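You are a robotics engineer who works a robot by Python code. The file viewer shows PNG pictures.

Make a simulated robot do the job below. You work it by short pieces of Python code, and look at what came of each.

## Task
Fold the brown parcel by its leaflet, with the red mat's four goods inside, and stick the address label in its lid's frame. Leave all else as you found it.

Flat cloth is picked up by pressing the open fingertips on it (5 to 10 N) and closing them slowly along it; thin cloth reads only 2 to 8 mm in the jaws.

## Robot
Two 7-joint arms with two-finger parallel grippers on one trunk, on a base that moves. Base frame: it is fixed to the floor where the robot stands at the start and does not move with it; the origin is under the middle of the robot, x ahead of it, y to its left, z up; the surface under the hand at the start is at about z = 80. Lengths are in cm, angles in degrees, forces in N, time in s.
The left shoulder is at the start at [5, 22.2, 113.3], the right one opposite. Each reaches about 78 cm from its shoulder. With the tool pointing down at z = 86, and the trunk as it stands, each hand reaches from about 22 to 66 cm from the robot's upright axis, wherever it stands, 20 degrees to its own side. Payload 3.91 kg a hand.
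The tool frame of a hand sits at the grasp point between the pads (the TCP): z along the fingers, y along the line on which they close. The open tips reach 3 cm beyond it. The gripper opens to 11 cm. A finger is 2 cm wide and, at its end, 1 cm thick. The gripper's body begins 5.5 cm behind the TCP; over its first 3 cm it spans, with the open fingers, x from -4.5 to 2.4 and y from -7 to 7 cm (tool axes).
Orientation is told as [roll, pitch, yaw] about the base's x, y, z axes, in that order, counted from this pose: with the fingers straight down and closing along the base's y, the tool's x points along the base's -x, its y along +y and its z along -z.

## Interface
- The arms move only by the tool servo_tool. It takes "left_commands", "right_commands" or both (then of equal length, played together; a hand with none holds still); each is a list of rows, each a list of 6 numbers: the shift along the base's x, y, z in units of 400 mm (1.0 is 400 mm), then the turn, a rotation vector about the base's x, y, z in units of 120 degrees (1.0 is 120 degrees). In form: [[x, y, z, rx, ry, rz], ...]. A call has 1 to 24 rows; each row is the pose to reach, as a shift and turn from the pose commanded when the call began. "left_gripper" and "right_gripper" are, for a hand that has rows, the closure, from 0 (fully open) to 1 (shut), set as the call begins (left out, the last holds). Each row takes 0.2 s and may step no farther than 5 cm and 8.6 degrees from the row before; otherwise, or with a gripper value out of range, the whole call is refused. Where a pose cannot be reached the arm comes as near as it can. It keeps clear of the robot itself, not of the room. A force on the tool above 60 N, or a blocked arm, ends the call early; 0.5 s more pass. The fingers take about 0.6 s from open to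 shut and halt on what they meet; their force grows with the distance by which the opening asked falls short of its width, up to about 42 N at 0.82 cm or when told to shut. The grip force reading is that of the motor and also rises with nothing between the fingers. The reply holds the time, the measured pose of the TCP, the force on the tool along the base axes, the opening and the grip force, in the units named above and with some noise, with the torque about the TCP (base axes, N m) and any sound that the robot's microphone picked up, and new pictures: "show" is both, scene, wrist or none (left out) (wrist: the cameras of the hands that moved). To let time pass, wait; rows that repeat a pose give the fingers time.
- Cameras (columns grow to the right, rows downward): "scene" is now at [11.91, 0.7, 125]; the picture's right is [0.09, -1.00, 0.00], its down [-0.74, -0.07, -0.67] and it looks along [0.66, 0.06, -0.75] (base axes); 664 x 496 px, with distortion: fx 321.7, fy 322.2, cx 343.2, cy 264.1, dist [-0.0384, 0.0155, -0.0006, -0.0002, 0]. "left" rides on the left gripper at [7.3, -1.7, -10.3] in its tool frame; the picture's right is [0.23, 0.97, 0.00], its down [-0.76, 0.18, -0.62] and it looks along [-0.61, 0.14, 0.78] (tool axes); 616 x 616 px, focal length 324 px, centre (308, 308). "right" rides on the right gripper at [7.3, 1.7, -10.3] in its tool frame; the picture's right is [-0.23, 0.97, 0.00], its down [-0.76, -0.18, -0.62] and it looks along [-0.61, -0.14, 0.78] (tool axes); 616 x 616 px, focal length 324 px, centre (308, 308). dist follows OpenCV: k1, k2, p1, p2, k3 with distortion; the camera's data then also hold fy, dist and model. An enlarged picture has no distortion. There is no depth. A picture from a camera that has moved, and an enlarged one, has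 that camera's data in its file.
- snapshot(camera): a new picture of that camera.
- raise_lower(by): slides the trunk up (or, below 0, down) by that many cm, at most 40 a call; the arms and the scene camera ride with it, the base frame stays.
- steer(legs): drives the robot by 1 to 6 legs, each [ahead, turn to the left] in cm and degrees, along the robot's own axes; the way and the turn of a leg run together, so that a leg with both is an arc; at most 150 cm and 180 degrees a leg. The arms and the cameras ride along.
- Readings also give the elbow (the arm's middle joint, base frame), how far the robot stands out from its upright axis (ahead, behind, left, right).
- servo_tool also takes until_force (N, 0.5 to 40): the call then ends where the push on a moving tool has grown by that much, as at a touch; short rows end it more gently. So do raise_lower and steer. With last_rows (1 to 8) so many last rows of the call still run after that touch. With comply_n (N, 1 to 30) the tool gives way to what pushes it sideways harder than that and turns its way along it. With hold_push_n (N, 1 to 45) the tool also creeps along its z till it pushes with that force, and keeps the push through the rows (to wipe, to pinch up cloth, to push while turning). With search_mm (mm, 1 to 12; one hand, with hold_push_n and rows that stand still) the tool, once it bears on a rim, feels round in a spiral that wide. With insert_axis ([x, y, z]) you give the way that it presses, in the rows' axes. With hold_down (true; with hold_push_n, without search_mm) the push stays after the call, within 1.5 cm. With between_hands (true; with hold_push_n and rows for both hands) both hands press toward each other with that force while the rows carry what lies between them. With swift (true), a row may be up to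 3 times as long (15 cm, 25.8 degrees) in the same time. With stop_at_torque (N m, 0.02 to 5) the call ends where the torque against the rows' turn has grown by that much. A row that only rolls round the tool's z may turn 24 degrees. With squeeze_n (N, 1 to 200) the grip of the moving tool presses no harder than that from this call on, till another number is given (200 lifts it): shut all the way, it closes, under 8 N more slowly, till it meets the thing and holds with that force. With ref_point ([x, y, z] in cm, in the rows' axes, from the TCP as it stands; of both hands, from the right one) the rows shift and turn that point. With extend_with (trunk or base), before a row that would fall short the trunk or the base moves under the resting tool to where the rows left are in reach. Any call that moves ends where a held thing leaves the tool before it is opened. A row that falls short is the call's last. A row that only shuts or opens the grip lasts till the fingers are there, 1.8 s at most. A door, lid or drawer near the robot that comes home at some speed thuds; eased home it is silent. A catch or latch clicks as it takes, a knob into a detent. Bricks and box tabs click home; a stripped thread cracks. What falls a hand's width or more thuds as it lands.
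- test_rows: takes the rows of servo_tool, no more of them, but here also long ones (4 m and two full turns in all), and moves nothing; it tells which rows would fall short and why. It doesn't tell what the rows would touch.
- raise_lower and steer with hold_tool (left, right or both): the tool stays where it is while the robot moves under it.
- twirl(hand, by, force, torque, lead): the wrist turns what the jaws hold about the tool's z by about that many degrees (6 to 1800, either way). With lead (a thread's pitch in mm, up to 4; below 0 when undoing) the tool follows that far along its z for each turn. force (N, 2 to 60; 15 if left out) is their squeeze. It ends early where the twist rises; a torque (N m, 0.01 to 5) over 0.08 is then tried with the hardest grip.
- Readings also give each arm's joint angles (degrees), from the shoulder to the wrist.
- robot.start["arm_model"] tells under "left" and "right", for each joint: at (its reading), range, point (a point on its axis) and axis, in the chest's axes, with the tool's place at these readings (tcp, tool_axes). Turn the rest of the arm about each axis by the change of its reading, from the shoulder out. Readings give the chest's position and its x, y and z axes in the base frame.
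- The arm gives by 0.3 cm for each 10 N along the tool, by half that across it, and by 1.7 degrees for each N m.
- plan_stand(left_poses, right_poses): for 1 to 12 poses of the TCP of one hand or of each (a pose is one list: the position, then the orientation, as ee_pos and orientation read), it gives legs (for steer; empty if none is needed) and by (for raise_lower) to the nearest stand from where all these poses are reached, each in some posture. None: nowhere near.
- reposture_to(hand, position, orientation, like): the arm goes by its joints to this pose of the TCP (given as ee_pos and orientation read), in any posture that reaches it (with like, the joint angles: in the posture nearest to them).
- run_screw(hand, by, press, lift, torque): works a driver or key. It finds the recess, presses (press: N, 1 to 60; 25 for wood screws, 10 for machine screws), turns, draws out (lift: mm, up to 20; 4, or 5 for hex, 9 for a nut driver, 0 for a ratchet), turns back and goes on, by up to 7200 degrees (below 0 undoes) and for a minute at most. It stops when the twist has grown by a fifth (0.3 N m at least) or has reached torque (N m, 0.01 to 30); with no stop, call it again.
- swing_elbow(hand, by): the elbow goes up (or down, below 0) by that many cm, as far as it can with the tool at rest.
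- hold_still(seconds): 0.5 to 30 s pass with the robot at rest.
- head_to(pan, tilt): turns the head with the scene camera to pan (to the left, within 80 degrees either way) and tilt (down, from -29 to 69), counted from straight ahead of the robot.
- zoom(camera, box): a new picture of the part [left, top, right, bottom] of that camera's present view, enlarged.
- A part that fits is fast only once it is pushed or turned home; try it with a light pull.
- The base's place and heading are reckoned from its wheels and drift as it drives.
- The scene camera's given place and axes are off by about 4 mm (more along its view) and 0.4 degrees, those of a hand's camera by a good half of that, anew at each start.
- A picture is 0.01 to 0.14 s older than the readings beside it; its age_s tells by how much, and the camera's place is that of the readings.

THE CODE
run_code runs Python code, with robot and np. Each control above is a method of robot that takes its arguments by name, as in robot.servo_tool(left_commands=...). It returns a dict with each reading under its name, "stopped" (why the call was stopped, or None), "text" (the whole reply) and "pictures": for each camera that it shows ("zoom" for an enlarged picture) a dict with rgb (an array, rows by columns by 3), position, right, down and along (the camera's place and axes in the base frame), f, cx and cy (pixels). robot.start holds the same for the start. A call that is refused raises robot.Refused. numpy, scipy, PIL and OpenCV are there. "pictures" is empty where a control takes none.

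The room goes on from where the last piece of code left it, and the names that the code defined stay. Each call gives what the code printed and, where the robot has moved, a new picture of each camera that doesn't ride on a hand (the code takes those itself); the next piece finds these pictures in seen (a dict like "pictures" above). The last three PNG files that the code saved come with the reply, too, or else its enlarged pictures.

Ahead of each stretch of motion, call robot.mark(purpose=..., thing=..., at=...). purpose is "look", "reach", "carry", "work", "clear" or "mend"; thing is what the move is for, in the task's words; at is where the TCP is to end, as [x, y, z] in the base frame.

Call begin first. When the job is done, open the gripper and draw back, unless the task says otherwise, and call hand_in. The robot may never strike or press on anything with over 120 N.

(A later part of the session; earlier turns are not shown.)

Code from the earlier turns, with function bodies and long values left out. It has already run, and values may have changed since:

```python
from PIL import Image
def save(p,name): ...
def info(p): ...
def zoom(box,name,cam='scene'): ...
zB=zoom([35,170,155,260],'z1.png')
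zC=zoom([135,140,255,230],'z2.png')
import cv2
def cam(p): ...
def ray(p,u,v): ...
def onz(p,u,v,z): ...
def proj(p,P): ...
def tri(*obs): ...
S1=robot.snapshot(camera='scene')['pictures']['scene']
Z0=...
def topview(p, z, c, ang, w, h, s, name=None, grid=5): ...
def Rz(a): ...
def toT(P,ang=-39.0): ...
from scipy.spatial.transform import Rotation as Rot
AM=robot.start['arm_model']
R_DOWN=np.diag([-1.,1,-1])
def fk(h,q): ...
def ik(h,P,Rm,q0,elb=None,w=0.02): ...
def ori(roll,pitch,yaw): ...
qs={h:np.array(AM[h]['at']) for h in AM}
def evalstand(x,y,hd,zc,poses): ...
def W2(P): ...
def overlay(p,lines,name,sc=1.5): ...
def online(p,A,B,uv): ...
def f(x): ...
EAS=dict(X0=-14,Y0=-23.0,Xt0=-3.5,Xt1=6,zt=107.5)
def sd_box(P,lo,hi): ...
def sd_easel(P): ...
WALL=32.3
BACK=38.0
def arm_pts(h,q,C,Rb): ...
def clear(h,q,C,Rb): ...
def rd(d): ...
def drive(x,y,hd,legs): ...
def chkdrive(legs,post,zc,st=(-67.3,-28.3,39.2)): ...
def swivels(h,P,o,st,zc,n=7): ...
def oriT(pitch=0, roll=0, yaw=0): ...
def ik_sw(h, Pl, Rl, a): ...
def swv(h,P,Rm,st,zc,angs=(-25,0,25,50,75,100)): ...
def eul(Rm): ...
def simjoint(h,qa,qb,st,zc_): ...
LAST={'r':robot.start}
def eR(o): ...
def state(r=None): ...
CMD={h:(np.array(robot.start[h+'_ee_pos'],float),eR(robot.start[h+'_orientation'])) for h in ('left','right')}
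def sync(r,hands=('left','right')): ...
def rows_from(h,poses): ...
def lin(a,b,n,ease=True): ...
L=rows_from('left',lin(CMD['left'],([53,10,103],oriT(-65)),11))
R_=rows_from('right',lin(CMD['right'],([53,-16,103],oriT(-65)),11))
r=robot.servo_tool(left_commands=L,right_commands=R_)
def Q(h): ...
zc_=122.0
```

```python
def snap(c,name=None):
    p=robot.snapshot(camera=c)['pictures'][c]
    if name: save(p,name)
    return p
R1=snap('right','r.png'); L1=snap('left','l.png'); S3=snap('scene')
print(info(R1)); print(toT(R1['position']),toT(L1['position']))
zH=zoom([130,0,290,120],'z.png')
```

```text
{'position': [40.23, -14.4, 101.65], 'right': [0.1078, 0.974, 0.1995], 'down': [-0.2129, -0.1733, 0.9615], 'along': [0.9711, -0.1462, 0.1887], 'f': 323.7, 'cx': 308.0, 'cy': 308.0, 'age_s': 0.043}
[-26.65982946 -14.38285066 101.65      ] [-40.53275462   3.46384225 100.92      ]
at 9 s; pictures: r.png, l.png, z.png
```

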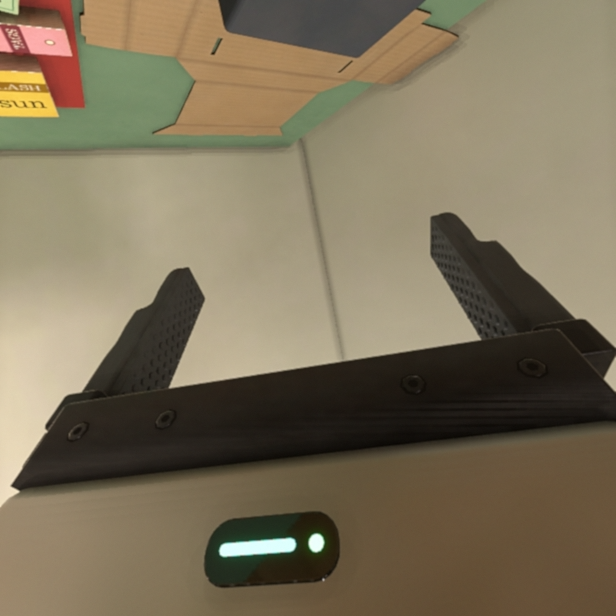

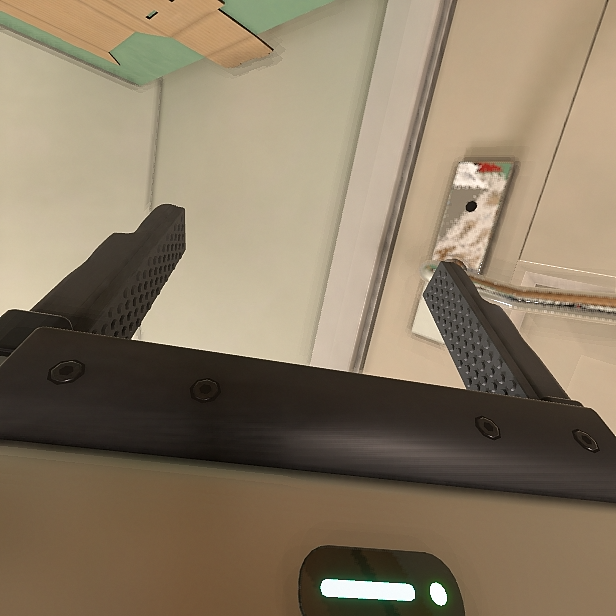

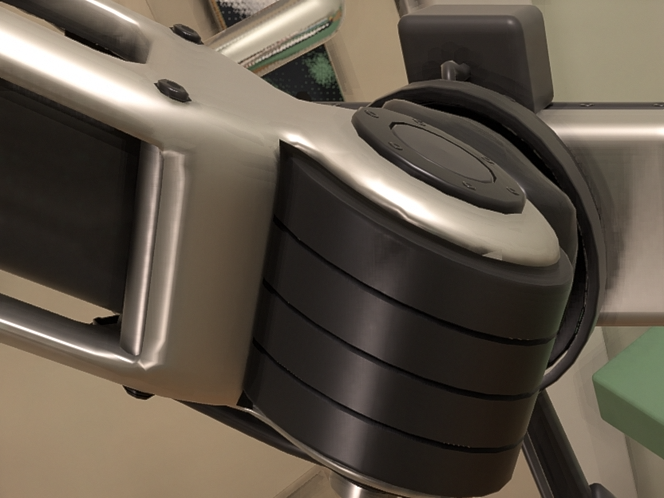

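```python
def onY(p,u,v,Y):
    C,d=ray(p,u,v); Ct=toT(C); dt=d@Rz(-39); return Ct+dt*(Y-Ct[1])/dt[1]
print('handle',onY(L1,432,270,27).round(1),onY(L1,615,305,27).round(1),onY(L1,460,160,32).round(1))
X,e=tri((L1,160,80),(R1,301,140)); print('corner approx',toT(X),e)
for n,o_ in dict(flapFL=((Z0,40,132),(zB,41,362),(L1,272,50),(R1,457,37)),lidL=((Z0,263,61),(R1,281,134),(L1,120,64)),lidR=((Z0,449,132),(zC,465,73),(R1,153,133)),slot=((Z0,318,209),(zC,305,341),(R1,217,46))).items():
    X,e=tri(*o_); print(n,toT(X).round(2),e)
def ik_sw(h,Pl,Rl,a):
    sg=1 if h=='left' else -1
    sh=np.array(AM[h]['point'][1]); w=Pl-Rl[:,2]*19; D=np.linalg.norm(w-sh); ax=(w-sh)/D
    if D>58.4: return []
    L1_,L2=29.8,28.9; x=(L1_**2-L2**2+D*D)/(2*D); rr=np.sqrt(L1_**2-x*x)
    dn=np.array([0,0,-1.])+ax*ax[2]; dn/=np.linalg.norm(dn); out=np.cross(ax,dn)
    if out[1]*sg<0: out=-out
    E=sh+ax*x+rr*(dn*np.cos(np.radians(a))+out*np.sin(np.radians(a)))
    for q7 in (-120,0,120):
        q,e,ea,pts=ik(h,Pl,Rl,np.array([40+a*0.45,15,-a,80,-100,80,q7],float),E,w=0.05)
        if e<0.15 and ea<0.5 and np.linalg.norm(pts[3]-E)<1.5 and q[5]>0: return [q]
    return []
poses=[('left',(5,16,82.5),oriT(-15)),('left',(5,21,82.5),oriT(-15,15)),('right',(5,-7,82.5),oriT(-15)),('right',(5,4,82.5),oriT(-15)),('right',(19,-15,82.5),oriT(0,-15,-90)),('right',(1,-15,82.5),oriT(0,-15,-90)),('right',(5,-3,82.5),oriT(0,0,-90))]
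for zc_ in (122,):
  for st in [(-42,-13,10),(-42,-16,20),(-38,-13,10)]:
    print(st,zc_)
    for h,P,o in poses: print('  ',h,P,swv(h,P,o,st,zc_,angs=(75,100,120,140)))
```

```text
handle [-30.2  27.  101.6] [-40.3  27.  101.2] [-27.6  32.   92.4]
corner approx [37.65635683 30.50767342 78.06238773] [0.75, 0.75]
flapFL [-0.69 30.69 79.84] [0.6, 0.42, 0.54, 0.71]
lidL [29.3  21.32 80.29] [0.98, 0.79, 0.24]
lidR [25.25 -2.37 82.02] [0.64, 0.05, 0.62]
slot [ 8.13  2.32 79.5 ] [0.41, 0.23, 0.63]
(-42, -13, 10) 122
   left (5, 16, 82.5) 75:wa-4A  100:wa-5A  120:wa-3A  140:wa0A
   left (5, 21, 82.5) 75:wa-4A  100:wa-5A  120:wa-3A  140:wa0A
   right (5, -7, 82.5) 75:ea-5A  100:ea-4A  120:ea-0A  140:ea3A
   right (5, 4, 82.5) 75:ea-1A  100:ea-0A  120:ea3A  140:ea6A
   right (19, -15, 82.5) 75:--  100:--  120:--  140:--
   right (1, -15, 82.5) 75:ea-6A  100:ea-5A  120:ea-2A  140:ea1A
   right (5, -3, 82.5) 75:ea-4A  100:ea-2A  120:ea2A  140:ea5A
(-42, -16, 20) 122
   left (5, 16, 82.5) 75:ha-3A  100:wa-0A  120:wa1A  140:wa4A
   left (5, 21, 82.5) 75:ha-3A  100:wa-0A  120:wa1A  140:wa4A
   right (5, -7, 82.5) 75:ea-7A  100:ea-4A  120:ea0A  140:ea3A
   right (5, 4, 82.5) 75:ea-4A  100:ea-1A  120:ea3A  140:ea7A
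   right (19, -15, 82.5) 75:--  100:--  120:--  140:--
   right (1, -15, 82.5) 75:ea-7A  100:ea-5A  120:ea-2A  140:ea1A
   right (5, -3, 82.5) 75:ea-6A  100:ea-2A  120:ea2A  140:ea5A
(-38, -13, 10) 122
   left (5, 16, 82.5) 75:wa-6A  100:wa-7A  120:wa-5A  140:wa-2A
   left (5, 21, 82.5) 75:wa-6A  100:wa-7A  120:wa-5A  140:wa-2A
   right (5, -7, 82.5) 75:ea-7A  100:ea-4A  120:ea0A  140:ea4A
   right (5, 4, 82.5) 75:ea-5A  100:ea-1A  120:ea4A  140:ea7A
   right (19, -15, 82.5) 75:ea-4A  100:ea-3A  120:ea-2A  140:ea-1A
   right (1, -15, 82.5) 75:ea-8A  100:ea-5A  120:ea-2A  140:ea1A
   right (5, -3, 82.5) 75:ea-6A  100:ea-2A  120:ea2A  140:ea5A
at 9 s; pictures: none, as the robot has not moved
```

```python
def jac(h,q):
    m=AM[h]; R=np.eye(3); t=np.zeros(3); ax=[];pt=[]
    for i in range(7):
        a=np.array(m['axis'][i]); a=a/np.linalg.norm(a); p=np.array(m['point'][i])
        ax.append(R@a); pt.append(R@p+t)
        Ri=Rot.from_rotvec(a*np.radians(q[i]-m['at'][i])).as_matrix(); t=t+R@(p-Ri@p); R=R@Ri
    P=R@np.array(m['tcp'])+t; Rm=R@np.array(m['tool_axes']).T
    J=np.array([np.concatenate([np.cross(a,P-p)/100,a]) for a,p in zip(ax,pt)]).T
    return P,Rm,J
def follow(h,q,poses,w=np.ones(7)):
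    lo,hi=np.array(AM[h]['range']).T; q=q.copy(); out=[]
    for P,Rm in poses:
        for it in range(6):
            p,R,J=jac(h,q); e=np.concatenate([(P-p)/100,Rot.from_matrix(Rm@R.T).as_rotvec()])
            ww=w.copy()
            for k in range(3):
                dq=np.degrees(ww*(J.T@np.linalg.solve(J@np.diag(ww)@J.T+1e-5*np.eye(6),e)))
                bad=((q+dq<lo)|(q+dq>hi))&(ww>0)
                if not bad.any(): break
                ww=ww*~bad
            q=np.clip(q+dq*min(1,8/max(np.abs(dq).max(),1e-9)),lo,hi)
        out.append(q.copy())
    return out
for h,a,b in (('left',[45.03,11.85,112.44],[53,10,103]),('right',[38.89,-28.36,116.06],[53,-16,103])):
    ps=lin((np.array(a)-[0,0,122],R_DOWN),(np.array(b)-[0,0,122],oriT(-65)),22)
    print(h,follow(h,qs[h],ps)[-1].round(0),Q(h))
```

```text
left [ 102.   27. -126.  115. -163.   74.  -61.] [ 101.5   27.  -125.3  114.9 -163.3   73.8  -62.5]
right [ 104.   38. -124.  118. -164.   68.  -69.] [ 118.5   26.5 -146.4  119.8 -163.7   62.6  -47.5]
at 9 s; pictures: none, as the robot has not moved
```

```python
from scipy.optimize import minimize
def ikB(h,Pl,Rl,a):
    sg=1 if h=='left' else -1
    sh=np.array(AM[h]['point'][1]); w=Pl-Rl[:,2]*19; D=np.linalg.norm(w-sh); ax=(w-sh)/D
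    if D>58.4: return None
    L1_,L2=29.8,28.9; x=(L1_**2-L2**2+D*D)/(2*D); rr=np.sqrt(L1_**2-x*x)
    dn=np.array([0,0,-1.])+ax*ax[2]; dn/=np.linalg.norm(dn); out=np.cross(ax,dn)
    if out[1]*sg<0: out=-out
    E=sh+ax*x+rr*(dn*np.cos(np.radians(a))+out*np.sin(np.radians(a)))
    for q7 in (0,100,-100):
        q,e,ea,pts=ik(h,Pl,Rl,np.array([30,0,-a-10,90,0,-80,q7],float),E,w=0.05)
        if e<0.15 and ea<0.5 and np.linalg.norm(pts[3]-E)<1.5 and q[5]<0: return q
    return None
def devof(h,qa,qb):
    ps=np.array([fk(h,qa+(qb-qa)*t)[0] for t in np.linspace(0,1,11)]); p0,p1=ps[0],ps[-1]; L=np.linalg.norm(p1-p0); u=(p1-p0)/L
    s_=np.clip((ps-p0)@u,0,L); return np.linalg.norm(ps-p0-s_[:,None]*u,axis=1).max(), ps[:,2].min()-min(p0[2],p1[2])
ready={'left':ikB('left',np.array([47,13,96.])-[0,0,122],oriT(-40),-15),'right':ikB('right',np.array([47,-5,96.])-[0,0,122],oriT(-40),0)}
print(ready)
for h in ('left','right'):
    res=[]
    sg=1 if h=='left' else -1
    for x in (50,58,66):
      for y in ((-12,-4,4) if h=='left' else (-16,-8,0)):
        for z in (96,104):
          for yw in (20,40,60):
            Rm=Rz(-sg*yw)@oriT(-60)
            q=follow(h,Q(h),lin((CMD[h][0]-[0,0,122],CMD[h][1]),(np.array([x,y,z-122.]),Rm),6))[-1]
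            if np.linalg.norm(fk(h,q)[0]-[x,y,z-122])>0.3: continue
            d,lo=devof(h,q,ready[h]); res.append((round(d,1),round(lo,1),x,y,z,yw,q.round(0).tolist()))
    for a in sorted(res)[:8]: print(h,a)
```

```text
{'left': array([  8.37412551, -15.85510445,  -9.37163454, 118.92638761,
       -18.36757799, -88.65958436,   0.28090163]), 'right': array([ 14.89311687,  -8.45658479, -28.92411173, 111.55991079,
       -18.78912863, -92.5065705 ,  23.04562483])}
left (np.float64(29.5), np.float64(0.0), 50, -4, 96, 40, [46.0, 24.0, -69.0, 103.0, -164.0, 46.0, -139.0])
left (np.float64(29.6), np.float64(0.0), 50, 4, 96, 40, [49.0, 40.0, -73.0, 109.0, -158.0, 38.0, -137.0])
left (np.float64(29.7), np.float64(0.0), 50, -4, 104, 60, [93.0, 31.0, -109.0, 103.0, -133.0, 16.0, -134.0])
left (np.float64(29.8), np.float64(0.0), 50, -12, 104, 60, [88.0, 17.0, -104.0, 94.0, -136.0, 23.0, -130.0])
left (np.float64(30.9), np.float64(0.0), 66, -12, 104, 60, [96.0, -11.0, -145.0, 35.0, -149.0, -26.0, -81.0])
left (np.float64(31.2), np.float64(0.0), 66, -4, 96, 60, [86.0, 2.0, -132.0, 39.0, -158.0, -26.0, -94.0])
left (np.float64(31.5), np.float64(0.0), 50, 4, 104, 40, [83.0, 43.0, -99.0, 116.0, -154.0, 38.0, -115.0])
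left (np.float64(31.6), np.float64(0.0), 50, 4, 104, 60, [104.0, 40.0, -125.0, 107.0, -131.0, 4.0, -134.0])
right (np.float64(20.5), np.float64(0.0), 66, -16, 96, 60, [87.0, 25.0, -132.0, 44.0, -160.0, -42.0, -104.0])
right (np.float64(23.2), np.float64(0.0), 58, -16, 96, 20, [48.0, 45.0, -65.0, 99.0, -160.0, 39.0, -130.0])
right (np.float64(23.7), np.float64(0.0), 66, -16, 96, 40, [91.0, 31.0, -129.0, 66.0, -140.0, -11.0, -117.0])
right (np.float64(23.7), np.float64(0.0), 66, -8, 96, 60, [88.0, 17.0, -133.0, 47.0, -155.0, -33.0, -103.0])
right (np.float64(23.9), np.float64(0.0), 50, -16, 96, 40, [62.0, 61.0, -89.0, 111.0, -150.0, 18.0, -136.0])
right (np.float64(24.2), np.float64(0.0), 50, 0, 104, 60, [92.0, 38.0, -109.0, 106.0, -123.0, 14.0, -147.0])
right (np.float64(24.2), np.float64(0.0), 66, -16, 96, 20, [72.0, 37.0, -92.0, 77.0, -153.0, 24.0, -119.0])
right (np.float64(24.6), np.float64(0.0), 66, -16, 104, 60, [100.0, 28.0, -137.0, 54.0, -160.0, -41.0, -97.0])
at 9 s; pictures: none, as the robot has not moved
```

```python
def crop(p,box,sc,name,grid=10):
    I=Image.fromarray(np.asarray(p['rgb']).astype('uint8')).crop(box); I=I.resize((I.width*sc,I.height*sc),Image.BICUBIC); I.save(name); return I
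def planeview(p,o,ex,ey,w,h,s):
    uu,vv=np.meshgrid(np.arange(int(w*s)),np.arange(int(h*s)))
    P=o+uu[...,None]/s*ex+(h-vv[...,None]/s)*ey
    m=proj(p,W2(P)).astype('float32'); return cv2.remap(np.asarray(p['rgb']).astype('uint8'),m[...,0],m[...,1],cv2.INTER_CUBIC)
ims=[]
for tilt in (55,62,69):
    up=np.array([np.cos(np.radians(tilt)),0,np.sin(np.radians(tilt))])
    im=planeview(S1,np.array([-13.5,-21.5,79.6])-up,np.array([0,-1.,0]),up,47,36,10).copy()
    im[:,::50]=im[:,::50]//2+np.array([0,120,120],'uint8'); im[::50]=im[::50]//2+np.array([0,120,120],'uint8'); ims.append(im)
Image.fromarray(np.concatenate(ims,1)).save('e.png')
```

```text
at 9 s; pictures: e.png
```

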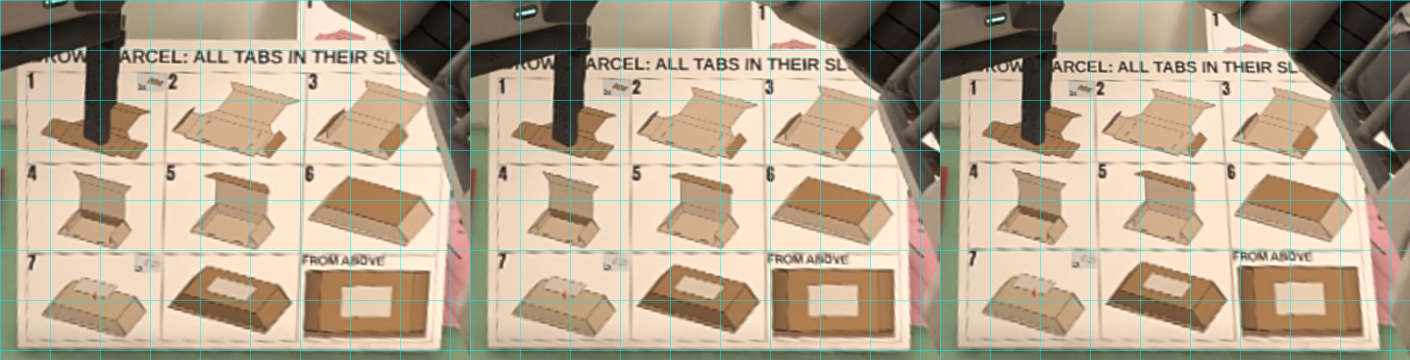

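```python
EAS.update(X0=-13.8,Y0=-23.3,Xt0=-1.3,Xt1=2,zt=106.8)
rng=np.random.default_rng(0)
ST0=(-67.3,-28.3,39.2)
def minclear(h,qlist,st,zc):
    m={}
    for q in qlist:
        for k,v in clear(h,q,np.array([st[0],st[1],zc]),Rz(st[2])).items(): m[k]=min(m.get(k,99),v)
    return m
import time
best={}
for h in ('left','right'):
    t0=time.time(); sg=1 if h=='left' else -1
    ends=[]
    for x,z,pit in ((60,100,-80),(62,108,-85),(56,104,-65),(64,104,-75),(52,98,-55)):
        for a in (-10,10):
            y=10 if h=='left' else -10
            q=ikB(h,np.array([x,y,z-122.]),oriT(pit),a)
            if q is not None: ends.append(((x,y,z,pit,a),q))
    res=[]
    while time.time()-t0<25:
        x,y,z=rng.uniform(42,64),sg*rng.uniform(-6,16),rng.uniform(90,108); yw=rng.uniform(15,70); pit=rng.uniform(-70,-25)
        Rm=Rz(-sg*yw)@oriT(pit)
        q=follow(h,Q(h),lin((CMD[h][0]-[0,0,122],CMD[h][1]),(np.array([x,y,z-122.]),Rm),5))[-1]
        if np.linalg.norm(fk(h,q)[0]-[x,y,z-122])>0.3 or abs(q[5])>45: continue
        for e,qe in ends[::2]+ends[1::4]:
            d,lo=devof(h,q,qe); res.append((round(float(d),1),round(float(lo),1),np.round([x,y,z,yw,pit]).tolist(),q.round(0).tolist(),e))
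    best[h]=sorted(res)
    for a in best[h][:8]: print(h,a)
```

```text
left (14.9, 0.0, [57.0, 15.0, 92.0, 63.0, -67.0], [78.0, 41.0, -116.0, 70.0, -162.0, -31.0, -121.0], (60, 10, 100, -80, 10))
left (15.2, 0.0, [53.0, 14.0, 91.0, 61.0, -67.0], [73.0, 48.0, -111.0, 82.0, -164.0, -23.0, -125.0], (60, 10, 100, -80, 10))
left (15.6, 0.0, [57.0, 15.0, 92.0, 63.0, -67.0], [78.0, 41.0, -116.0, 70.0, -162.0, -31.0, -121.0], (56, 10, 104, -65, 10))
left (16.0, 0.0, [53.0, 14.0, 91.0, 61.0, -67.0], [73.0, 48.0, -111.0, 82.0, -164.0, -23.0, -125.0], (56, 10, 104, -65, 10))
left (16.6, 0.0, [57.0, 14.0, 95.0, 70.0, -68.0], [83.0, 39.0, -121.0, 69.0, -162.0, -39.0, -120.0], (60, 10, 100, -80, 10))
left (16.7, 0.0, [57.0, -1.0, 103.0, 41.0, -69.0], [71.0, 31.0, -88.0, 97.0, -163.0, 29.0, -118.0], (60, 10, 100, -80, 10))
left (16.9, 0.0, [61.0, 0.0, 101.0, 34.0, -65.0], [65.0, 27.0, -80.0, 87.0, -157.0, 32.0, -129.0], (60, 10, 100, -80, 10))
left (17.0, 0.0, [55.0, 3.0, 106.0, 45.0, -66.0], [80.0, 41.0, -92.0, 104.0, -145.0, 25.0, -130.0], (60, 10, 100, -80, 10))
right (14.8, 0.0, [50.0, -11.0, 91.0, 44.0, -64.0], [47.0, 51.0, -80.0, 103.0, -163.0, 14.0, -135.0], (60, -10, 100, -80, 10))
right (14.8, 0.0, [58.0, -9.0, 91.0, 67.0, -70.0], [72.0, 32.0, -111.0, 61.0, -164.0, -34.0, -122.0], (60, -10, 100, -80, 10))
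right (14.8, 0.0, [60.0, -8.0, 91.0, 29.0, -62.0], [47.0, 32.0, -68.0, 86.0, -163.0, 29.0, -136.0], (60, -10, 100, -80, 10))
right (14.9, 0.0, [49.0, 4.0, 105.0, 56.0, -70.0], [68.0, 35.0, -83.0, 109.0, -145.0, 26.0, -141.0], (60, -10, 100, -80, 10))
right (15.2, 0.0, [58.0, -9.0, 91.0, 67.0, -70.0], [72.0, 32.0, -111.0, 61.0, -164.0, -34.0, -122.0], (56, -10, 104, -65, 10))
right (15.5, 0.0, [61.0, 2.0, 106.0, 36.0, -67.0], [73.0, 25.0, -83.0, 88.0, -153.0, 35.0, -127.0], (60, -10, 100, -80, 10))
right (15.7, 0.0, [55.0, 1.0, 104.0, 53.0, -69.0], [77.0, 35.0, -93.0, 98.0, -144.0, 15.0, -135.0], (60, -10, 100, -80, 10))
right (15.8, 0.0, [61.0, 3.0, 99.0, 45.0, -65.0], [69.0, 22.0, -87.0, 78.0, -140.0, 19.0, -144.0], (60, -10, 100, -80, 10))
at 9 s; pictures: none, as the robot has not moved
```

```python
def interarm(ql,qr):
    a,ra=arm_pts('left',ql,np.zeros(3),np.eye(3)); b,rb=arm_pts('right',qr,np.zeros(3),np.eye(3))
    def tips(h,q):
        p,R,_=fk(h,q); return np.array([p+R@[0,y,z] for y in (-6.5,6.5) for z in (-2,3)])
    a=np.vstack([a,tips('left',ql)]); ra=np.r_[ra,[1]*4]; b=np.vstack([b,tips('right',qr)]); rb=np.r_[rb,[1]*4]
    return (np.linalg.norm(a[:,None]-b[None],axis=-1)-ra[:,None]-rb[None]).min()
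mid={'left':(np.array([57,7,100.]),Rz(-45)@oriT(-68)),'right':(np.array([55,-21,97.]),Rz(45)@oriT(-67))}
end={'left':(np.array([60,9,100.]),oriT(-75),8),'right':(np.array([60,-17,100.]),oriT(-75),5)}
qm={};qe={};qp={}
for h in mid:
    qp[h]=follow(h,Q(h),lin((CMD[h][0]-[0,0,122],CMD[h][1]),(mid[h][0]-[0,0,122],mid[h][1]),16)); qm[h]=qp[h][-1]
    qe[h]=ikB(h,end[h][0]-[0,0,122],end[h][1],end[h][2])
    print(h,qm[h].round(0),qe[h].round(0),devof(h,qm[h],qe[h]),rd(minclear(h,qp[h],ST0,122)),simjoint(h,qm[h],qe[h],ST0,122))
print('inter',interarm(qm['left'],qm['right']),min(interarm(qm['left'],qm['right']+(qe['right']-qm['right'])*t) for t in np.linspace(0,1,20)),min(interarm(qm['left']+(qe['left']-qm['left'])*t,qe['right']) for t in np.linspace(0,1,20)))
L=rows_from('left',lin(CMD['left'],mid['left'],8)); R_=rows_from('right',lin(CMD['right'],mid['right'],8))
print(robot.test_rows(left_commands=L,right_commands=R_)['text'])
```

```text
left [  56.   41.  -72.   95. -130.   20. -164.] [ 21.  -1. -24.  95. -28. -47.  34.] (np.float64(16.151446300874447), np.float64(0.0)) {'wall': 4.6, 'handle': 4.8, 'easel': 37.0, 'block': 22.2, 'table': 23.9, 'back': 66.1} ('dev 16.1 low 0.0 y -1..9', {'wall': 6.8, 'handle': 4.8})
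right [  86.   58. -118.   94. -134.  -11. -144.] [ 17.   1. -11. 100. -13. -43.  17.] (np.float64(21.90617764914246), np.float64(0.0)) {'wall': 34.7, 'handle': 30.0, 'easel': 2.6, 'block': 17.1, 'table': 12.8, 'back': 42.7} ('dev 21.9 low 0.0 y -21..-2', {'easel': 2.6, 'block': 10.7})
inter 13.329837324552628 3.4135135704889334 2.6050918586470027
left hand would fall short: row 2, 3, 4, 5, 6, 7, 8 (row 2: joint 3, 5 at its end (1 is at the shoulder); short by 0.5 cm and 4.0 degrees; another posture of the arm reaches the last pose; with extend_with the robot looks for a place from which the rows are in reach)
right hand would fall short: row 1, 2, 3, 4, 5, 6, 7, 8 (row 1: joint 3, 5 at its end (1 is at the shoulder); short by 0.7 cm and 4.0 degrees; another posture of the arm reaches the last pose; with extend_with the robot looks for a place from which the rows are in reach)
at 9 s; pictures: scene
```

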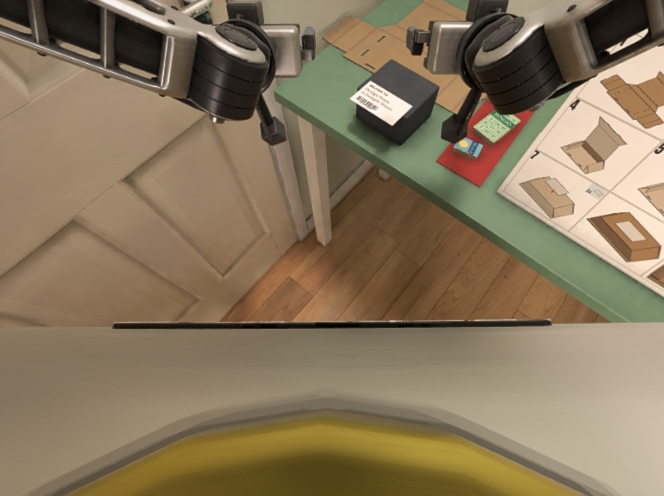

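```python
end={'left':(np.array([57,11,99.]),oriT(-68),0),'right':(np.array([57,-14,99.]),oriT(-68),5)}
qe={h:ikB(h,end[h][0]-[0,0,122],end[h][1],end[h][2]) for h in end}
qm={}
for h in ('right','left'):
    qa=Q(h); qb=qe[h]; lo,hi=np.array(AM[h]['range']).T
    other=(Q('left') if h=='right' else qe['right'])
    def cost(q):
        d1,l1=devof(h,qa,q); d2,l2=devof(h,q,qb)
        path=[qa+(q-qa)*t for t in (0.35,0.7,1)]+[q+(qb-q)*t for t in (0.25,0.5,0.75)]
        m=minclear(h,path,ST0,122); ia=min(interarm(x,other) if h=='left' else interarm(other,x) for x in path)
        c=max(d1,d2)+0.3*(d1+d2)+3*max(0,-min(l1,l2)-3)+sum(4*max(0,5-v) for v in m.values())+4*max(0,4-ia)
        c+=0.15*(np.linalg.norm(fk(h,q)[0]-fk(h,qa)[0])+np.linalg.norm(fk(h,q)[0]-fk(h,qb)[0]))+np.maximum(0,lo+4-q).sum()+np.maximum(0,q-hi+4).sum()
        return c
    q0=np.array([60,35,-80,90,-130,15,-110.]); t0=time.time(); bq,bc=q0,cost(q0); sig=12
    while time.time()-t0<28:
        q=bq+rng.normal(size=7)*sig*np.array([1,1,1,1,2,1,2])*rng.uniform(0.1,1); c=cost(q)
        if c<bc: bq,bc=q,c
    qm[h]=bq; p,R,_=fk(h,bq)
    print(h,bq.round(0),round(bc,1),(p+[0,0,122]).round(0),eul(R).round(0),qb.round(0)); print(simjoint(h,qa,bq,ST0,122),simjoint(h,bq,qb,ST0,122))
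```

```text
right [  76.   13.  -55.   42.  -57.   62. -111.] 14.8 [ 65.  -0. 115.] [ 67.  46. -28.] [ 15.   0. -16. 105. -16. -54.  19.]
('dev 5.1 low 0.0 y -16..1', {}) ('dev 5.1 low -0.0 y -14..4', {'block': 11.5})
left [ 77.  34. -55.  79. -59.  52. -63.] 16.7 [ 57.   4. 125.] [-55.  67.  47.] [ 15.  -5. -17. 103. -21. -54.  20.]
('dev 5.8 low -0.5 y 2..10', {'wall': 5.1, 'handle': 9.9}) ('dev 5.9 low 0.0 y -1..11', {'wall': 5.1, 'handle': 6.4})
at 9 s; pictures: none, as the robot has not moved
```

```python
def brief(r,hands=('left','right')):
    for h in hands:
        print(h,'T',toT(r[h+'_ee_pos']).round(2),'o',r[h+'_orientation'],'F',(np.array(r[h+'_wrist_force'])@Rz(-39)).round(1),'w',r[h+'_gripper_width'],'g',r[h+'_grasp_force'],'q',np.round(r[h+'_joint angles']).tolist(),'elb',toT(r[h+'_elbow']).round(0))
    print('stopped',r['stopped'],'t',r['t'],[l for l in r['text'].split('\n') if not l.startswith(('left_','right_','t:','trunk','robot x','stands','chest','head','left joints','right joints'))])
def chest(r=None):
    r=r or LAST['r']; return np.array(r['chest position'],float),np.array(r['chest axes'],float).T
def repost(h,q):
    C,Rc=chest(); p,R,_=fk(h,q)
    r=robot.reposture_to(hand=h,position=list(C+Rc@p),orientation=list(eul(Rc@R)),like=list(q)); sync(r); brief(r,(h,)); return r
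robot.mark(purpose='reach',thing='brown parcel (elbows down for the narrow corner)',at=[57,-14,99])
r=repost('right',qm['right'])
if np.abs(Q('right')-qm['right']).max()<12: r=repost('right',qe['right'])
```

```text
right T [-16.66  11.96 114.63] o [67.1, 45.9, -28.5] F [ 0.2 -0.2 -0.2] w 11.0 g 0.1 q [75.0, 13.0, -55.0, 42.0, -57.0, 61.0, -111.0] elb [-24. -28. 116.]
stopped None t 12.1 []
right T [-13.88  -3.55  99.48] o [0.2, -68.2, -0.3] F [-0.6 -0.6 -1. ] w 11.0 g 0.0 q [33.0, 29.0, -48.0, 106.0, -11.0, -62.0, 59.0] elb [-29. -43. 101.]
stopped None t 16.0 []
at 16 s; pictures: scene
```

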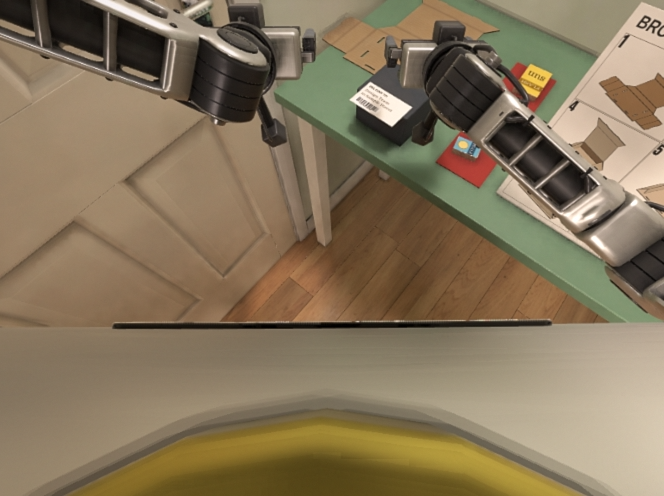

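```python
r=robot.swing_elbow(hand='right',by=-7); sync(r); brief(r,('right',)); print(r['text'])
```

```text
right T [-13.82  -3.54  99.5 ] o [0.1, -68.2, -0.2] F [-0.7 -0.3  0.4] w 11.0 g 0.0 q [15.0, 1.0, -17.0, 106.0, -16.0, -55.0, 20.0] elb [-42. -36.  94.]
stopped None t 17.5 []
t: 17.5
left_ee_pos: [53.09, 9.99, 103.18]
left_orientation: [0.3, -65.0, -0.2]
left_wrist_force: [0.2, 0.1, 0.4]
left_moment: [0.0, 0.01, 0.02]
left_gripper_width: 11.02
left_grasp_force: 0.2
left_joint angles: [101.1, 26.9, -125.3, 114.7, -163.6, 73.9, -62.4]
left_elbow: [32.1, 34.34, 126.52]
right_ee_pos: [57.03, -14.05, 99.5]
right_orientation: [0.1, -68.2, -0.2]
right_wrist_force: [-0.7, 0.2, 0.4]
right_moment: [0.0, 0.0, -0.02]
right_gripper_width: 11.0
right_grasp_force: 0.0
right_joint angles: [15.2, 1.0, -16.6, 105.5, -15.5, -54.6, 20.2]
right_elbow: [14.63, -22.04, 94.16]
trunk travel left (down, up): [-46.5, 1.7]
robot x, y, heading: [-0.16, 0.35, 0.2]
stands out: [60.1, 29.3, 41.1, 29.3]
chest position: [-0.03, -0.04, 122.27]
chest axes: [[1.0, 0.0, -0.0001], [0.0, 1.0, 0.0002], [0.0001, -0.0002, 1.0]]
head pan, tilt: [0.0, 68.7]
at 17 s; pictures: scene
```

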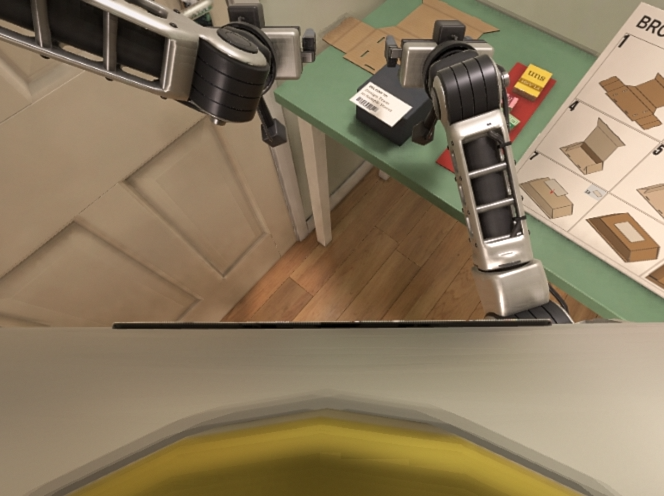

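```python
robot.mark(purpose='reach',thing='brown parcel (elbows down for the narrow corner)',at=[57,11,99])
r=repost('left',qm['left'])
print(qm['left'].round(0))
if np.abs(Q('left')-qm['left']).max()<12: r=repost('left',qe['left'])
```

```text
left T [-25.56  10.67 124.81] o [-55.2, 67.0, 47.3] F [ 0.   0.  -0.9] w 11.02 g 0.0 q [90.0, 38.0, -76.0, 80.0, -39.0, 43.0, -73.0] elb [-69.  21. 123.]
stopped None t 20.9 []
[ 77.  34. -55.  79. -59.  52. -63.]
at 21 s; pictures: scene
```

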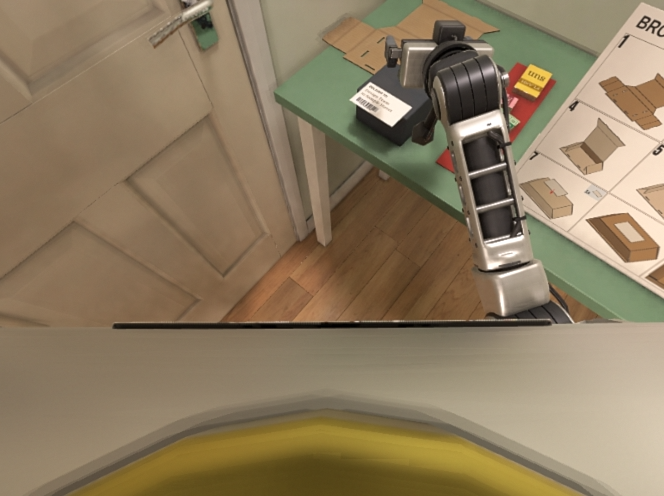

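```python
for a in (-20,0,25,50,70):
    q=ikB('left',end['left'][0]-[0,0,122],end['left'][1],a)
    if q is not None: print(a,q.round(0),simjoint('left',Q('left'),q,ST0,122),round(min(interarm(Q('left')+(q-Q('left'))*t,Q('right')) for t in np.linspace(0,1,15)),1))
```

```text
-20 [ 12. -20.  -5. 103. -21. -48.   1.] ('dev 11.7 low 0.0 y -6..11', {'wall': 4.9, 'handle': 6.5}) 8.3
0 [ 15.  -5. -17. 103. -21. -54.  20.] ('dev 8.4 low 0.0 y -4..11', {'wall': 4.9, 'handle': 6.5}) 6.9
25 [ 23.  13. -34. 103. -18. -61.  42.] ('dev 6.1 low 0.0 y -1..11', {'wall': 4.9, 'handle': 6.5}) 7.2
50 [ 38.  26. -55. 103. -12. -66.  63.] ('dev 5.9 low 0.0 y 2..11', {'wall': 4.9, 'handle': 5.8}) 8.0
70 [ 54.  33. -76. 103.  -7. -68.  80.] ('dev 6.0 low 0.0 y 2..11', {'wall': 4.9, 'handle': 5.3}) 8.2
at 21 s; pictures: none, as the robot has not moved
```

```python
q=ikB('left',end['left'][0]-[0,0,122],end['left'][1],-12); print(q.round(0))
r=repost('left',q); print(r['stands out'],r['chest position'])
```

```text
[ 13. -14. -10. 103. -21. -50.   8.]
Traceback (most recent call last):
  File "code35", line 2, in <module>
    r=repost('left',q); print(r['stands out'],r['chest position'])
  File "code31", line 9, in repost
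    r=robot.reposture_to(hand=h,position=list(C+Rc@p),orientation=list(eul(Rc@R)),like=list(q)); sync(r); brief(r,(h,)); return r
Refused: it found no way there; nothing moved
at 21 s; pictures: scene
```

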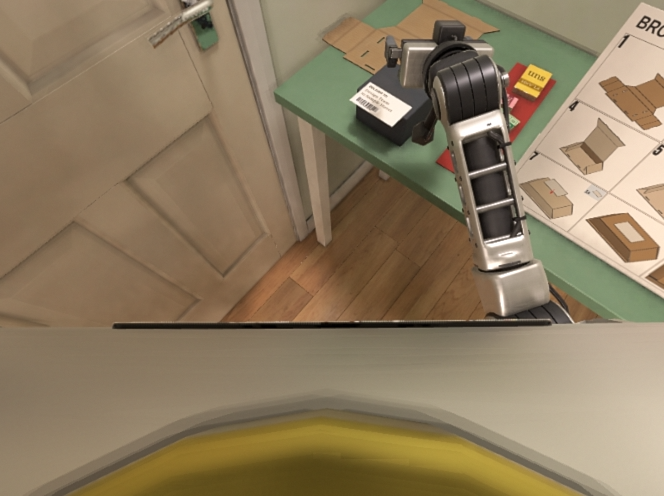

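```python
for a in (3,20,45):
    q=ikB('left',end['left'][0]-[0,0,122],end['left'][1],a); print(a,q.round(0))
    try:
        r=repost('left',q); print(r['stands out'],r['chest position']); break
    except robot.Refused as e: print(e)
```

```text
3 [ 16.  -3. -19. 103. -21. -55.  22.]
left T [-29.69  15.76  99.33] o [-0.5, -67.9, 0.6] F [-0.4  0.2 -1.3] w 11.02 g 0.1 q [15.0, -3.0, -19.0, 104.0, -20.0, -55.0, 22.0] elb [-68.  -4.  94.]
stopped None t 24.1 []
[60.1, 29.3, 29.3, 29.3] [-0.04, -0.02, 122.25]
at 24 s; pictures: scene
```

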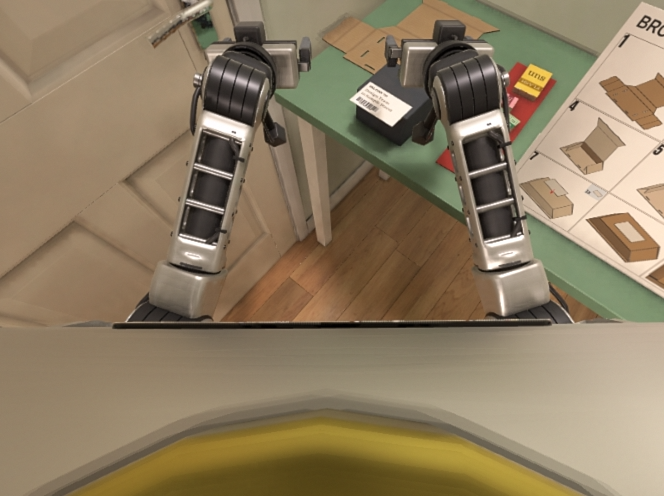

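```python
def arm_pts(h,q,C,Rb):
    p,R,pts=fk(h,q); pts=pts@Rb.T+C; p=Rb@p+C; R=Rb@R
    S=[];r=[]
    for a,b,rad in ((pts[1],pts[3],5.8),(pts[3],pts[5],4.6),(pts[5],p-R[:,2]*11,4.6)):
        for t in np.linspace(0,1,9): S.append(a+(b-a)*t); r.append(rad)
    S.append(pts[3]); r.append(6.7); S.append(pts[5]); r.append(5.5)
    for x in (-4.5,2.4):
        for y in (-7,-3.5,0,3.5,7):
            for z in (-5.5,-10): S.append(p+R@[x,y,z]); r.append(0.1)
    S.append(p+R@[7.3,-1.7 if h=='left' else 1.7,-11]); r.append(2.6)
    return np.array(S),np.array(r)
def clear(h,q,C,Rb):
    S,r=arm_pts(h,q,C,Rb)
    return dict(wall=(WALL-S[:,1]-r).min(),handle=(sd_box(S,[-43,26.3,99.5],[-28,33,103.5])-r).min(),easel=(sd_easel(S)-r).min(),block=(sd_box(S,[-16.5,-2.5,79],[-3.5,12,85.5])-r).min(),table=(sd_box(S,[-21,-120,70],[38,29,79])-r).min(),back=(BACK-S[:,0]-r).min())
def upd(m,h,q,st,zc):
    for k,v in clear(h,q,np.array([st[0],st[1],zc]),Rz(st[2])).items(): m[h[0]+k]=min(m.get(h[0]+k,99),v)
def loc(st,zc,P,Rm): return Rz(st[2]).T@(np.array(P,float)-[st[0],st[1],zc]),Rz(st[2]).T@Rm
def glob(st,zc,h,q):
    p,R,pts=fk(h,q); return Rz(st[2])@p+[st[0],st[1],zc],Rz(st[2])@R,Rz(st[2])@pts[3]+[st[0],st[1],zc]
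def simapproach(tuck,legs1,legs2,zc=122.2):
    q={};m={}
    for h in tuck:
        path=follow(h,Q(h),lin((CMD[h][0]-[0,0,zc],CMD[h][1]),(np.array(tuck[h][0])-[0,0,zc],tuck[h][1]),10)); q[h]=path[-1]
        for x in path: upd(m,h,x,ST0,zc)
    print(' tuck',q['left'].round(0),q['right'].round(0),round(interarm(q['left'],q['right']),1))
    p1=drive(*ST0,legs1)
    for st in p1[::2]:
        for h in q: upd(m,h,q[h],st,zc)
    st=p1[-1]; hold={h:glob(st,zc,h,q[h])[:2] for h in q}
    p2=drive(*st,legs2)
    for st in p2:
        for h in q:
            q[h]=follow(h,q[h],[loc(st,zc,*hold[h])])[-1]; upd(m,h,q[h],st,zc)
    print(' end',np.round(st,1),{k:v for k,v in rd(m).items() if v<9})
    for h in q: print('  ',h,hold[h][0].round(0),q[h].round(0),glob(st,zc,h,q[h])[2].round(0),np.linalg.norm(glob(st,zc,h,q[h])[0]-hold[h][0]).round(1))
    return q,st
tuck={'left':([47,-1,94],Rz(-25)@oriT(-35)),'right':([41,-23,94],Rz(-15)@oriT(-35))}
simapproach(tuck,[[25,8]],[[10,-47]])
tuck={'left':([47,1,94],Rz(-20)@oriT(-35)),'right':([42,-20,94],Rz(-15)@oriT(-35))}
qq,st=simapproach(tuck,[[12,12],[23,-30]],[[0,-21]])
```

```text
tuck [ 18.  -9. -29. 104.  -2. -89.   5.] [  1.   2.  -6. 130. -10. -97.  18.] 7.7
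 end [-40.2  -7.3   0.2] {'lwall': -14.2, 'lhandle': -5.7, 'lblock': 7.0, 'reasel': 8.2, 'rtable': 8.1}
   left [-16.  23.  94.] [-36.  57.  -9. 142.   2. -74.  74.] [-43.  40. 108.] 7.1
   right [-4.  3. 94.] [  7. -15. -48. 110. -14. -92.  12.] [-30. -20.  94.] 0.0
 tuck [ 17.  -9. -28. 106.  -5. -90.   7.] [  3.  -2. -10. 127. -15. -97.  19.] 6.5
 end [-40.5  -6.4   0.2] {'lwall': 7.9, 'lhandle': 2.0, 'reasel': 5.6, 'rtable': 7.5}
   left [ 3. 12. 94.] [  5.   2. -11. 125.  -4. -95.  11.] [-31.  16.  93.] 0.0
   right [  6. -10.  94.] [ 14. -11. -27. 109. -16. -92.  16.] [-27. -22.  94.] 0.0
at 24 s; pictures: none, as the robot has not moved
```

```python
legs1=[[12,11],[22.5,-29]]
qq,st=simapproach(tuck,legs1,[[0,-21]])
robot.mark(purpose='reach',thing='brown parcel',at=list(W2([3,12,94])))
L=rows_from('left',lin(CMD['left'],(np.array(tuck['left'][0],float),tuck['left'][1]),8)); R_=rows_from('right',lin(CMD['right'],(np.array(tuck['right'][0],float),tuck['right'][1]),8))
t=robot.test_rows(left_commands=L,right_commands=R_)['text']; print(t)
if t.startswith('every'):
    r=robot.servo_tool(left_commands=L,right_commands=R_); sync(r); brief(r)
    r=robot.head_to(pan=0,tilt=55); sync(r)
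    r=robot.steer(legs=legs1); sync(r); brief(r); print(r['robot x, y, heading'],toT(r['chest position']),r['stands out'])
```

```text
tuck [ 17.  -9. -28. 106.  -5. -90.   7.] [  3.  -2. -10. 127. -15. -97.  19.] 6.5
 end [-40.7  -6.9   0.2] {'lwall': 8.6, 'lhandle': 2.8, 'reasel': 5.1, 'rtable': 7.6}
   left [ 3. 11. 94.] [  5.   2. -11. 125.  -4. -95.  11.] [-31.  16.  93.] 0.0
   right [  6. -10.  94.] [ 14. -11. -27. 109. -16. -92.  16.] [-27. -23.  94.] 0.0
every row is in reach
left T [-31.05   1.81  93.95] o [0.2, -35.0, -20.5] F [ 0.6 -0.1 -0.5] w 11.02 g 0.0 q [18.0, -6.0, -30.0, 106.0, -3.0, -90.0, 10.0] elb [-66.  -4.  95.]
right T [-21.95 -17.56  94.  ] o [-0.2, -34.9, -14.8] F [0.2 0.3 0.2] w 11.0 g 0.0 q [3.0, -2.0, -10.0, 127.0, -16.0, -97.0, 18.0] elb [-47. -39.  93.]
stopped None t 26.2 []
left T [ 2.8  10.71 93.85] o [0.3, -35.0, -37.7] F [ 0.1 -0.8 -0.6] w 11.02 g 0.1 q [20.0, -4.0, -32.0, 106.0, -1.0, -90.0, 13.0] elb [-32.  16.  95.]
right T [  5.72 -10.55  93.93] o [0.0, -34.8, -32.0] F [ 0.2 -0.1 -0.6] w 11.0 g 0.0 q [3.0, 1.0, -12.0, 127.0, -14.0, -98.0, 21.0] elb [-24. -25.  93.]
stopped None t 31.3 []
[33.0, -0.34, -17.5] [-40.67461655  -7.62709438 122.38      ] [51.6, 29.3, 29.3, 29.3]
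at 31 s; pictures: scene
```

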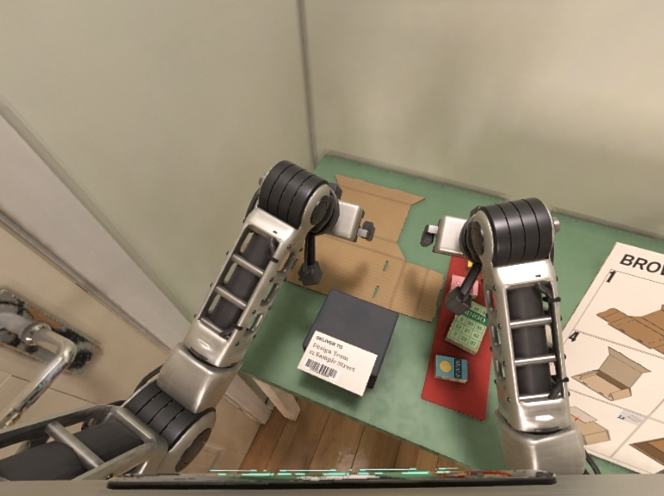

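```python
S4=snap('scene'); R2=snap('right','r.png'); L2=snap('left','l.png')
zD=zoom([300,160,500,330],'z.png'); print(info(S4))
```

```text
{'position': [44.45, -3.73, 133.13], 'right': [-0.2975, -0.9547, -0.0001], 'down': [-0.7827, 0.2439, -0.5726], 'along': [0.5467, -0.1703, -0.8198], 'f': 321.7, 'cx': 343.2, 'cy': 264.1, 'fy': 322.2, 'dist': [-0.0384, 0.0155, -0.0006, -0.0002, 0.0], 'model': 'radial', 'age_s': 0.022}
at 31 s; pictures: r.png, l.png, z.png
```

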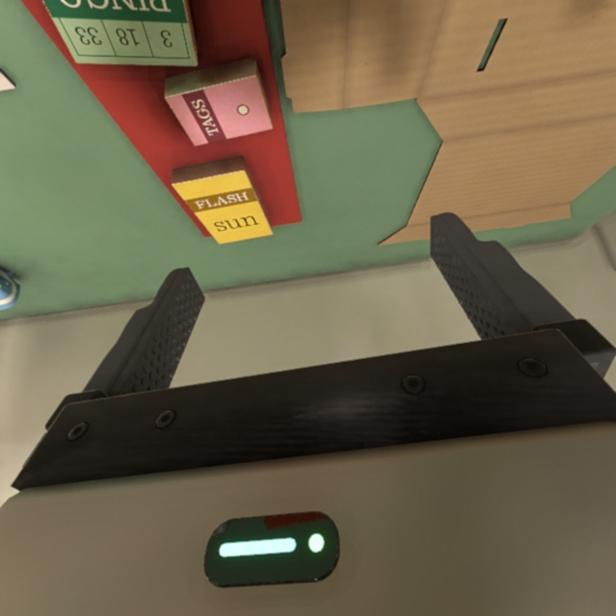

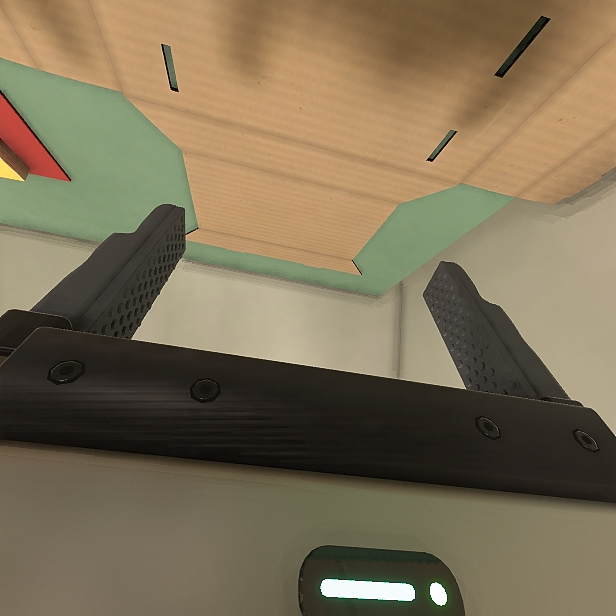

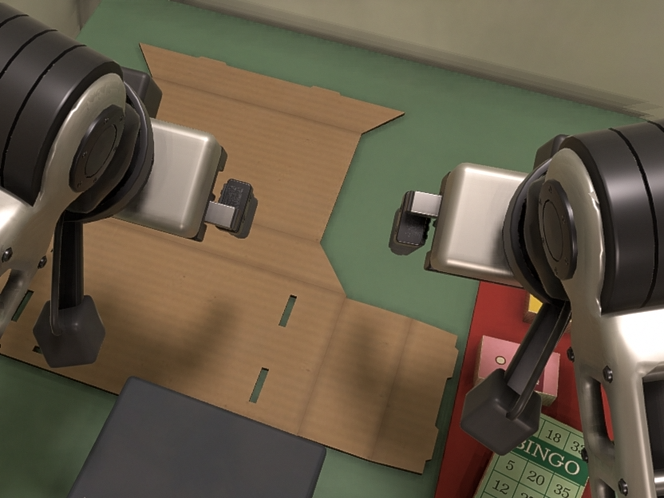

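```python
def stT(r=None):
    C,Rc=chest(r); c=toT(C); return (c[0],c[1],np.degrees(np.arctan2(Rc[1,0],Rc[0,0]))+39),C[2]
st,zc=stT(); print(st,zc)
print('handle bend',[onY(S4,66,350,Y).round(1) for Y in (26,27,28)])
m={}; q={h:Q(h) for h in CMD}; hold={h:glob(st,zc,h,q[h])[:2] for h in q}
for s_ in drive(*st,[[0,-20]]):
    for h in q:
        q[h]=follow(h,q[h],[loc(s_,zc,*hold[h])])[-1]; upd(m,h,q[h],s_,zc)
print({k:v for k,v in rd(m).items() if v<9},q)
if m['lhandle']>1.5:
    r=robot.steer(legs=[[0,-20]],hold_tool='both'); sync(r); brief(r); print(stT(),r['stands out'])
```

```text
(np.float64(-40.674616548598614), np.float64(-7.62709437626596), np.float64(21.74099258629281)) 122.38
handle bend [array([-30.1,  26. , 102.8]), array([-30.1,  27. , 101.8]), array([-30.1,  28. , 100.7])]
{'lwall': 7.0, 'lhandle': 2.8, 'reasel': 4.8, 'rtable': 7.6} {'left': array([  7.55366061,   8.17352611, -16.08658051, 123.55204812,
        -0.52090978, -95.04268223,  17.57376525]), 'right': array([ 13.98596258,  -8.62793569, -27.51638135, 109.53866622,
       -13.99547477, -93.22166085,  18.32852433])}
left T [ 2.64 10.81 94.03] o [0.2, -35.2, -37.7] F [0.3 0.5 0. ] w 11.02 g 0.0 q [15.0, 2.0, -25.0, 114.0, -1.0, -93.0, 15.0] elb [-32.  17.  94.]
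right T [  5.76 -10.32  93.92] o [0.0, -34.7, -32.1] F [-0.8 -0.3 -0.2] w 11.0 g 0.1 q [9.0, -3.0, -19.0, 119.0, -14.0, -96.0, 20.0] elb [-25. -24.  93.]
stopped None t 33.6 ['cut short: leg 1']
((np.float64(-40.674616548598614), np.float64(-7.62709437626596), np.float64(12.857740952988916)), np.float64(122.38)) [50.0, 29.3, 29.3, 29.3]
at 34 s; pictures: scene
```

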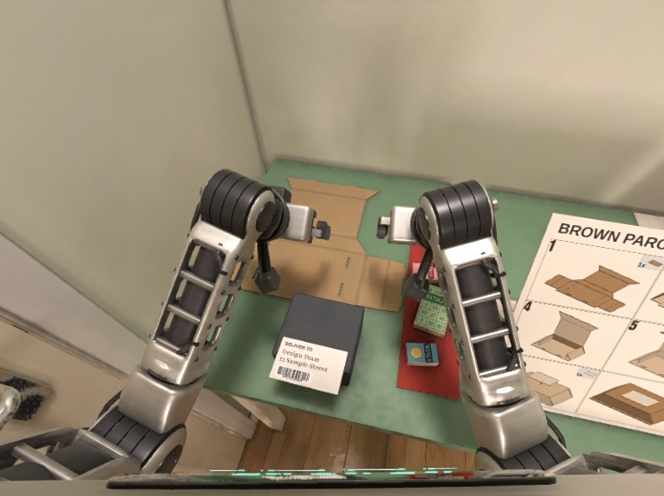

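```python
S5=snap('scene'); R3=snap('right'); L3=snap('left')
zE=zoom([300,225,420,315],'z0.png')
zR=zoom([240,0,540,260],'z1.png','right')
zL=zoom([330,0,616,286],'z2.png','left')
```

```text
at 34 s; pictures: z0.png, z1.png, z2.png
```

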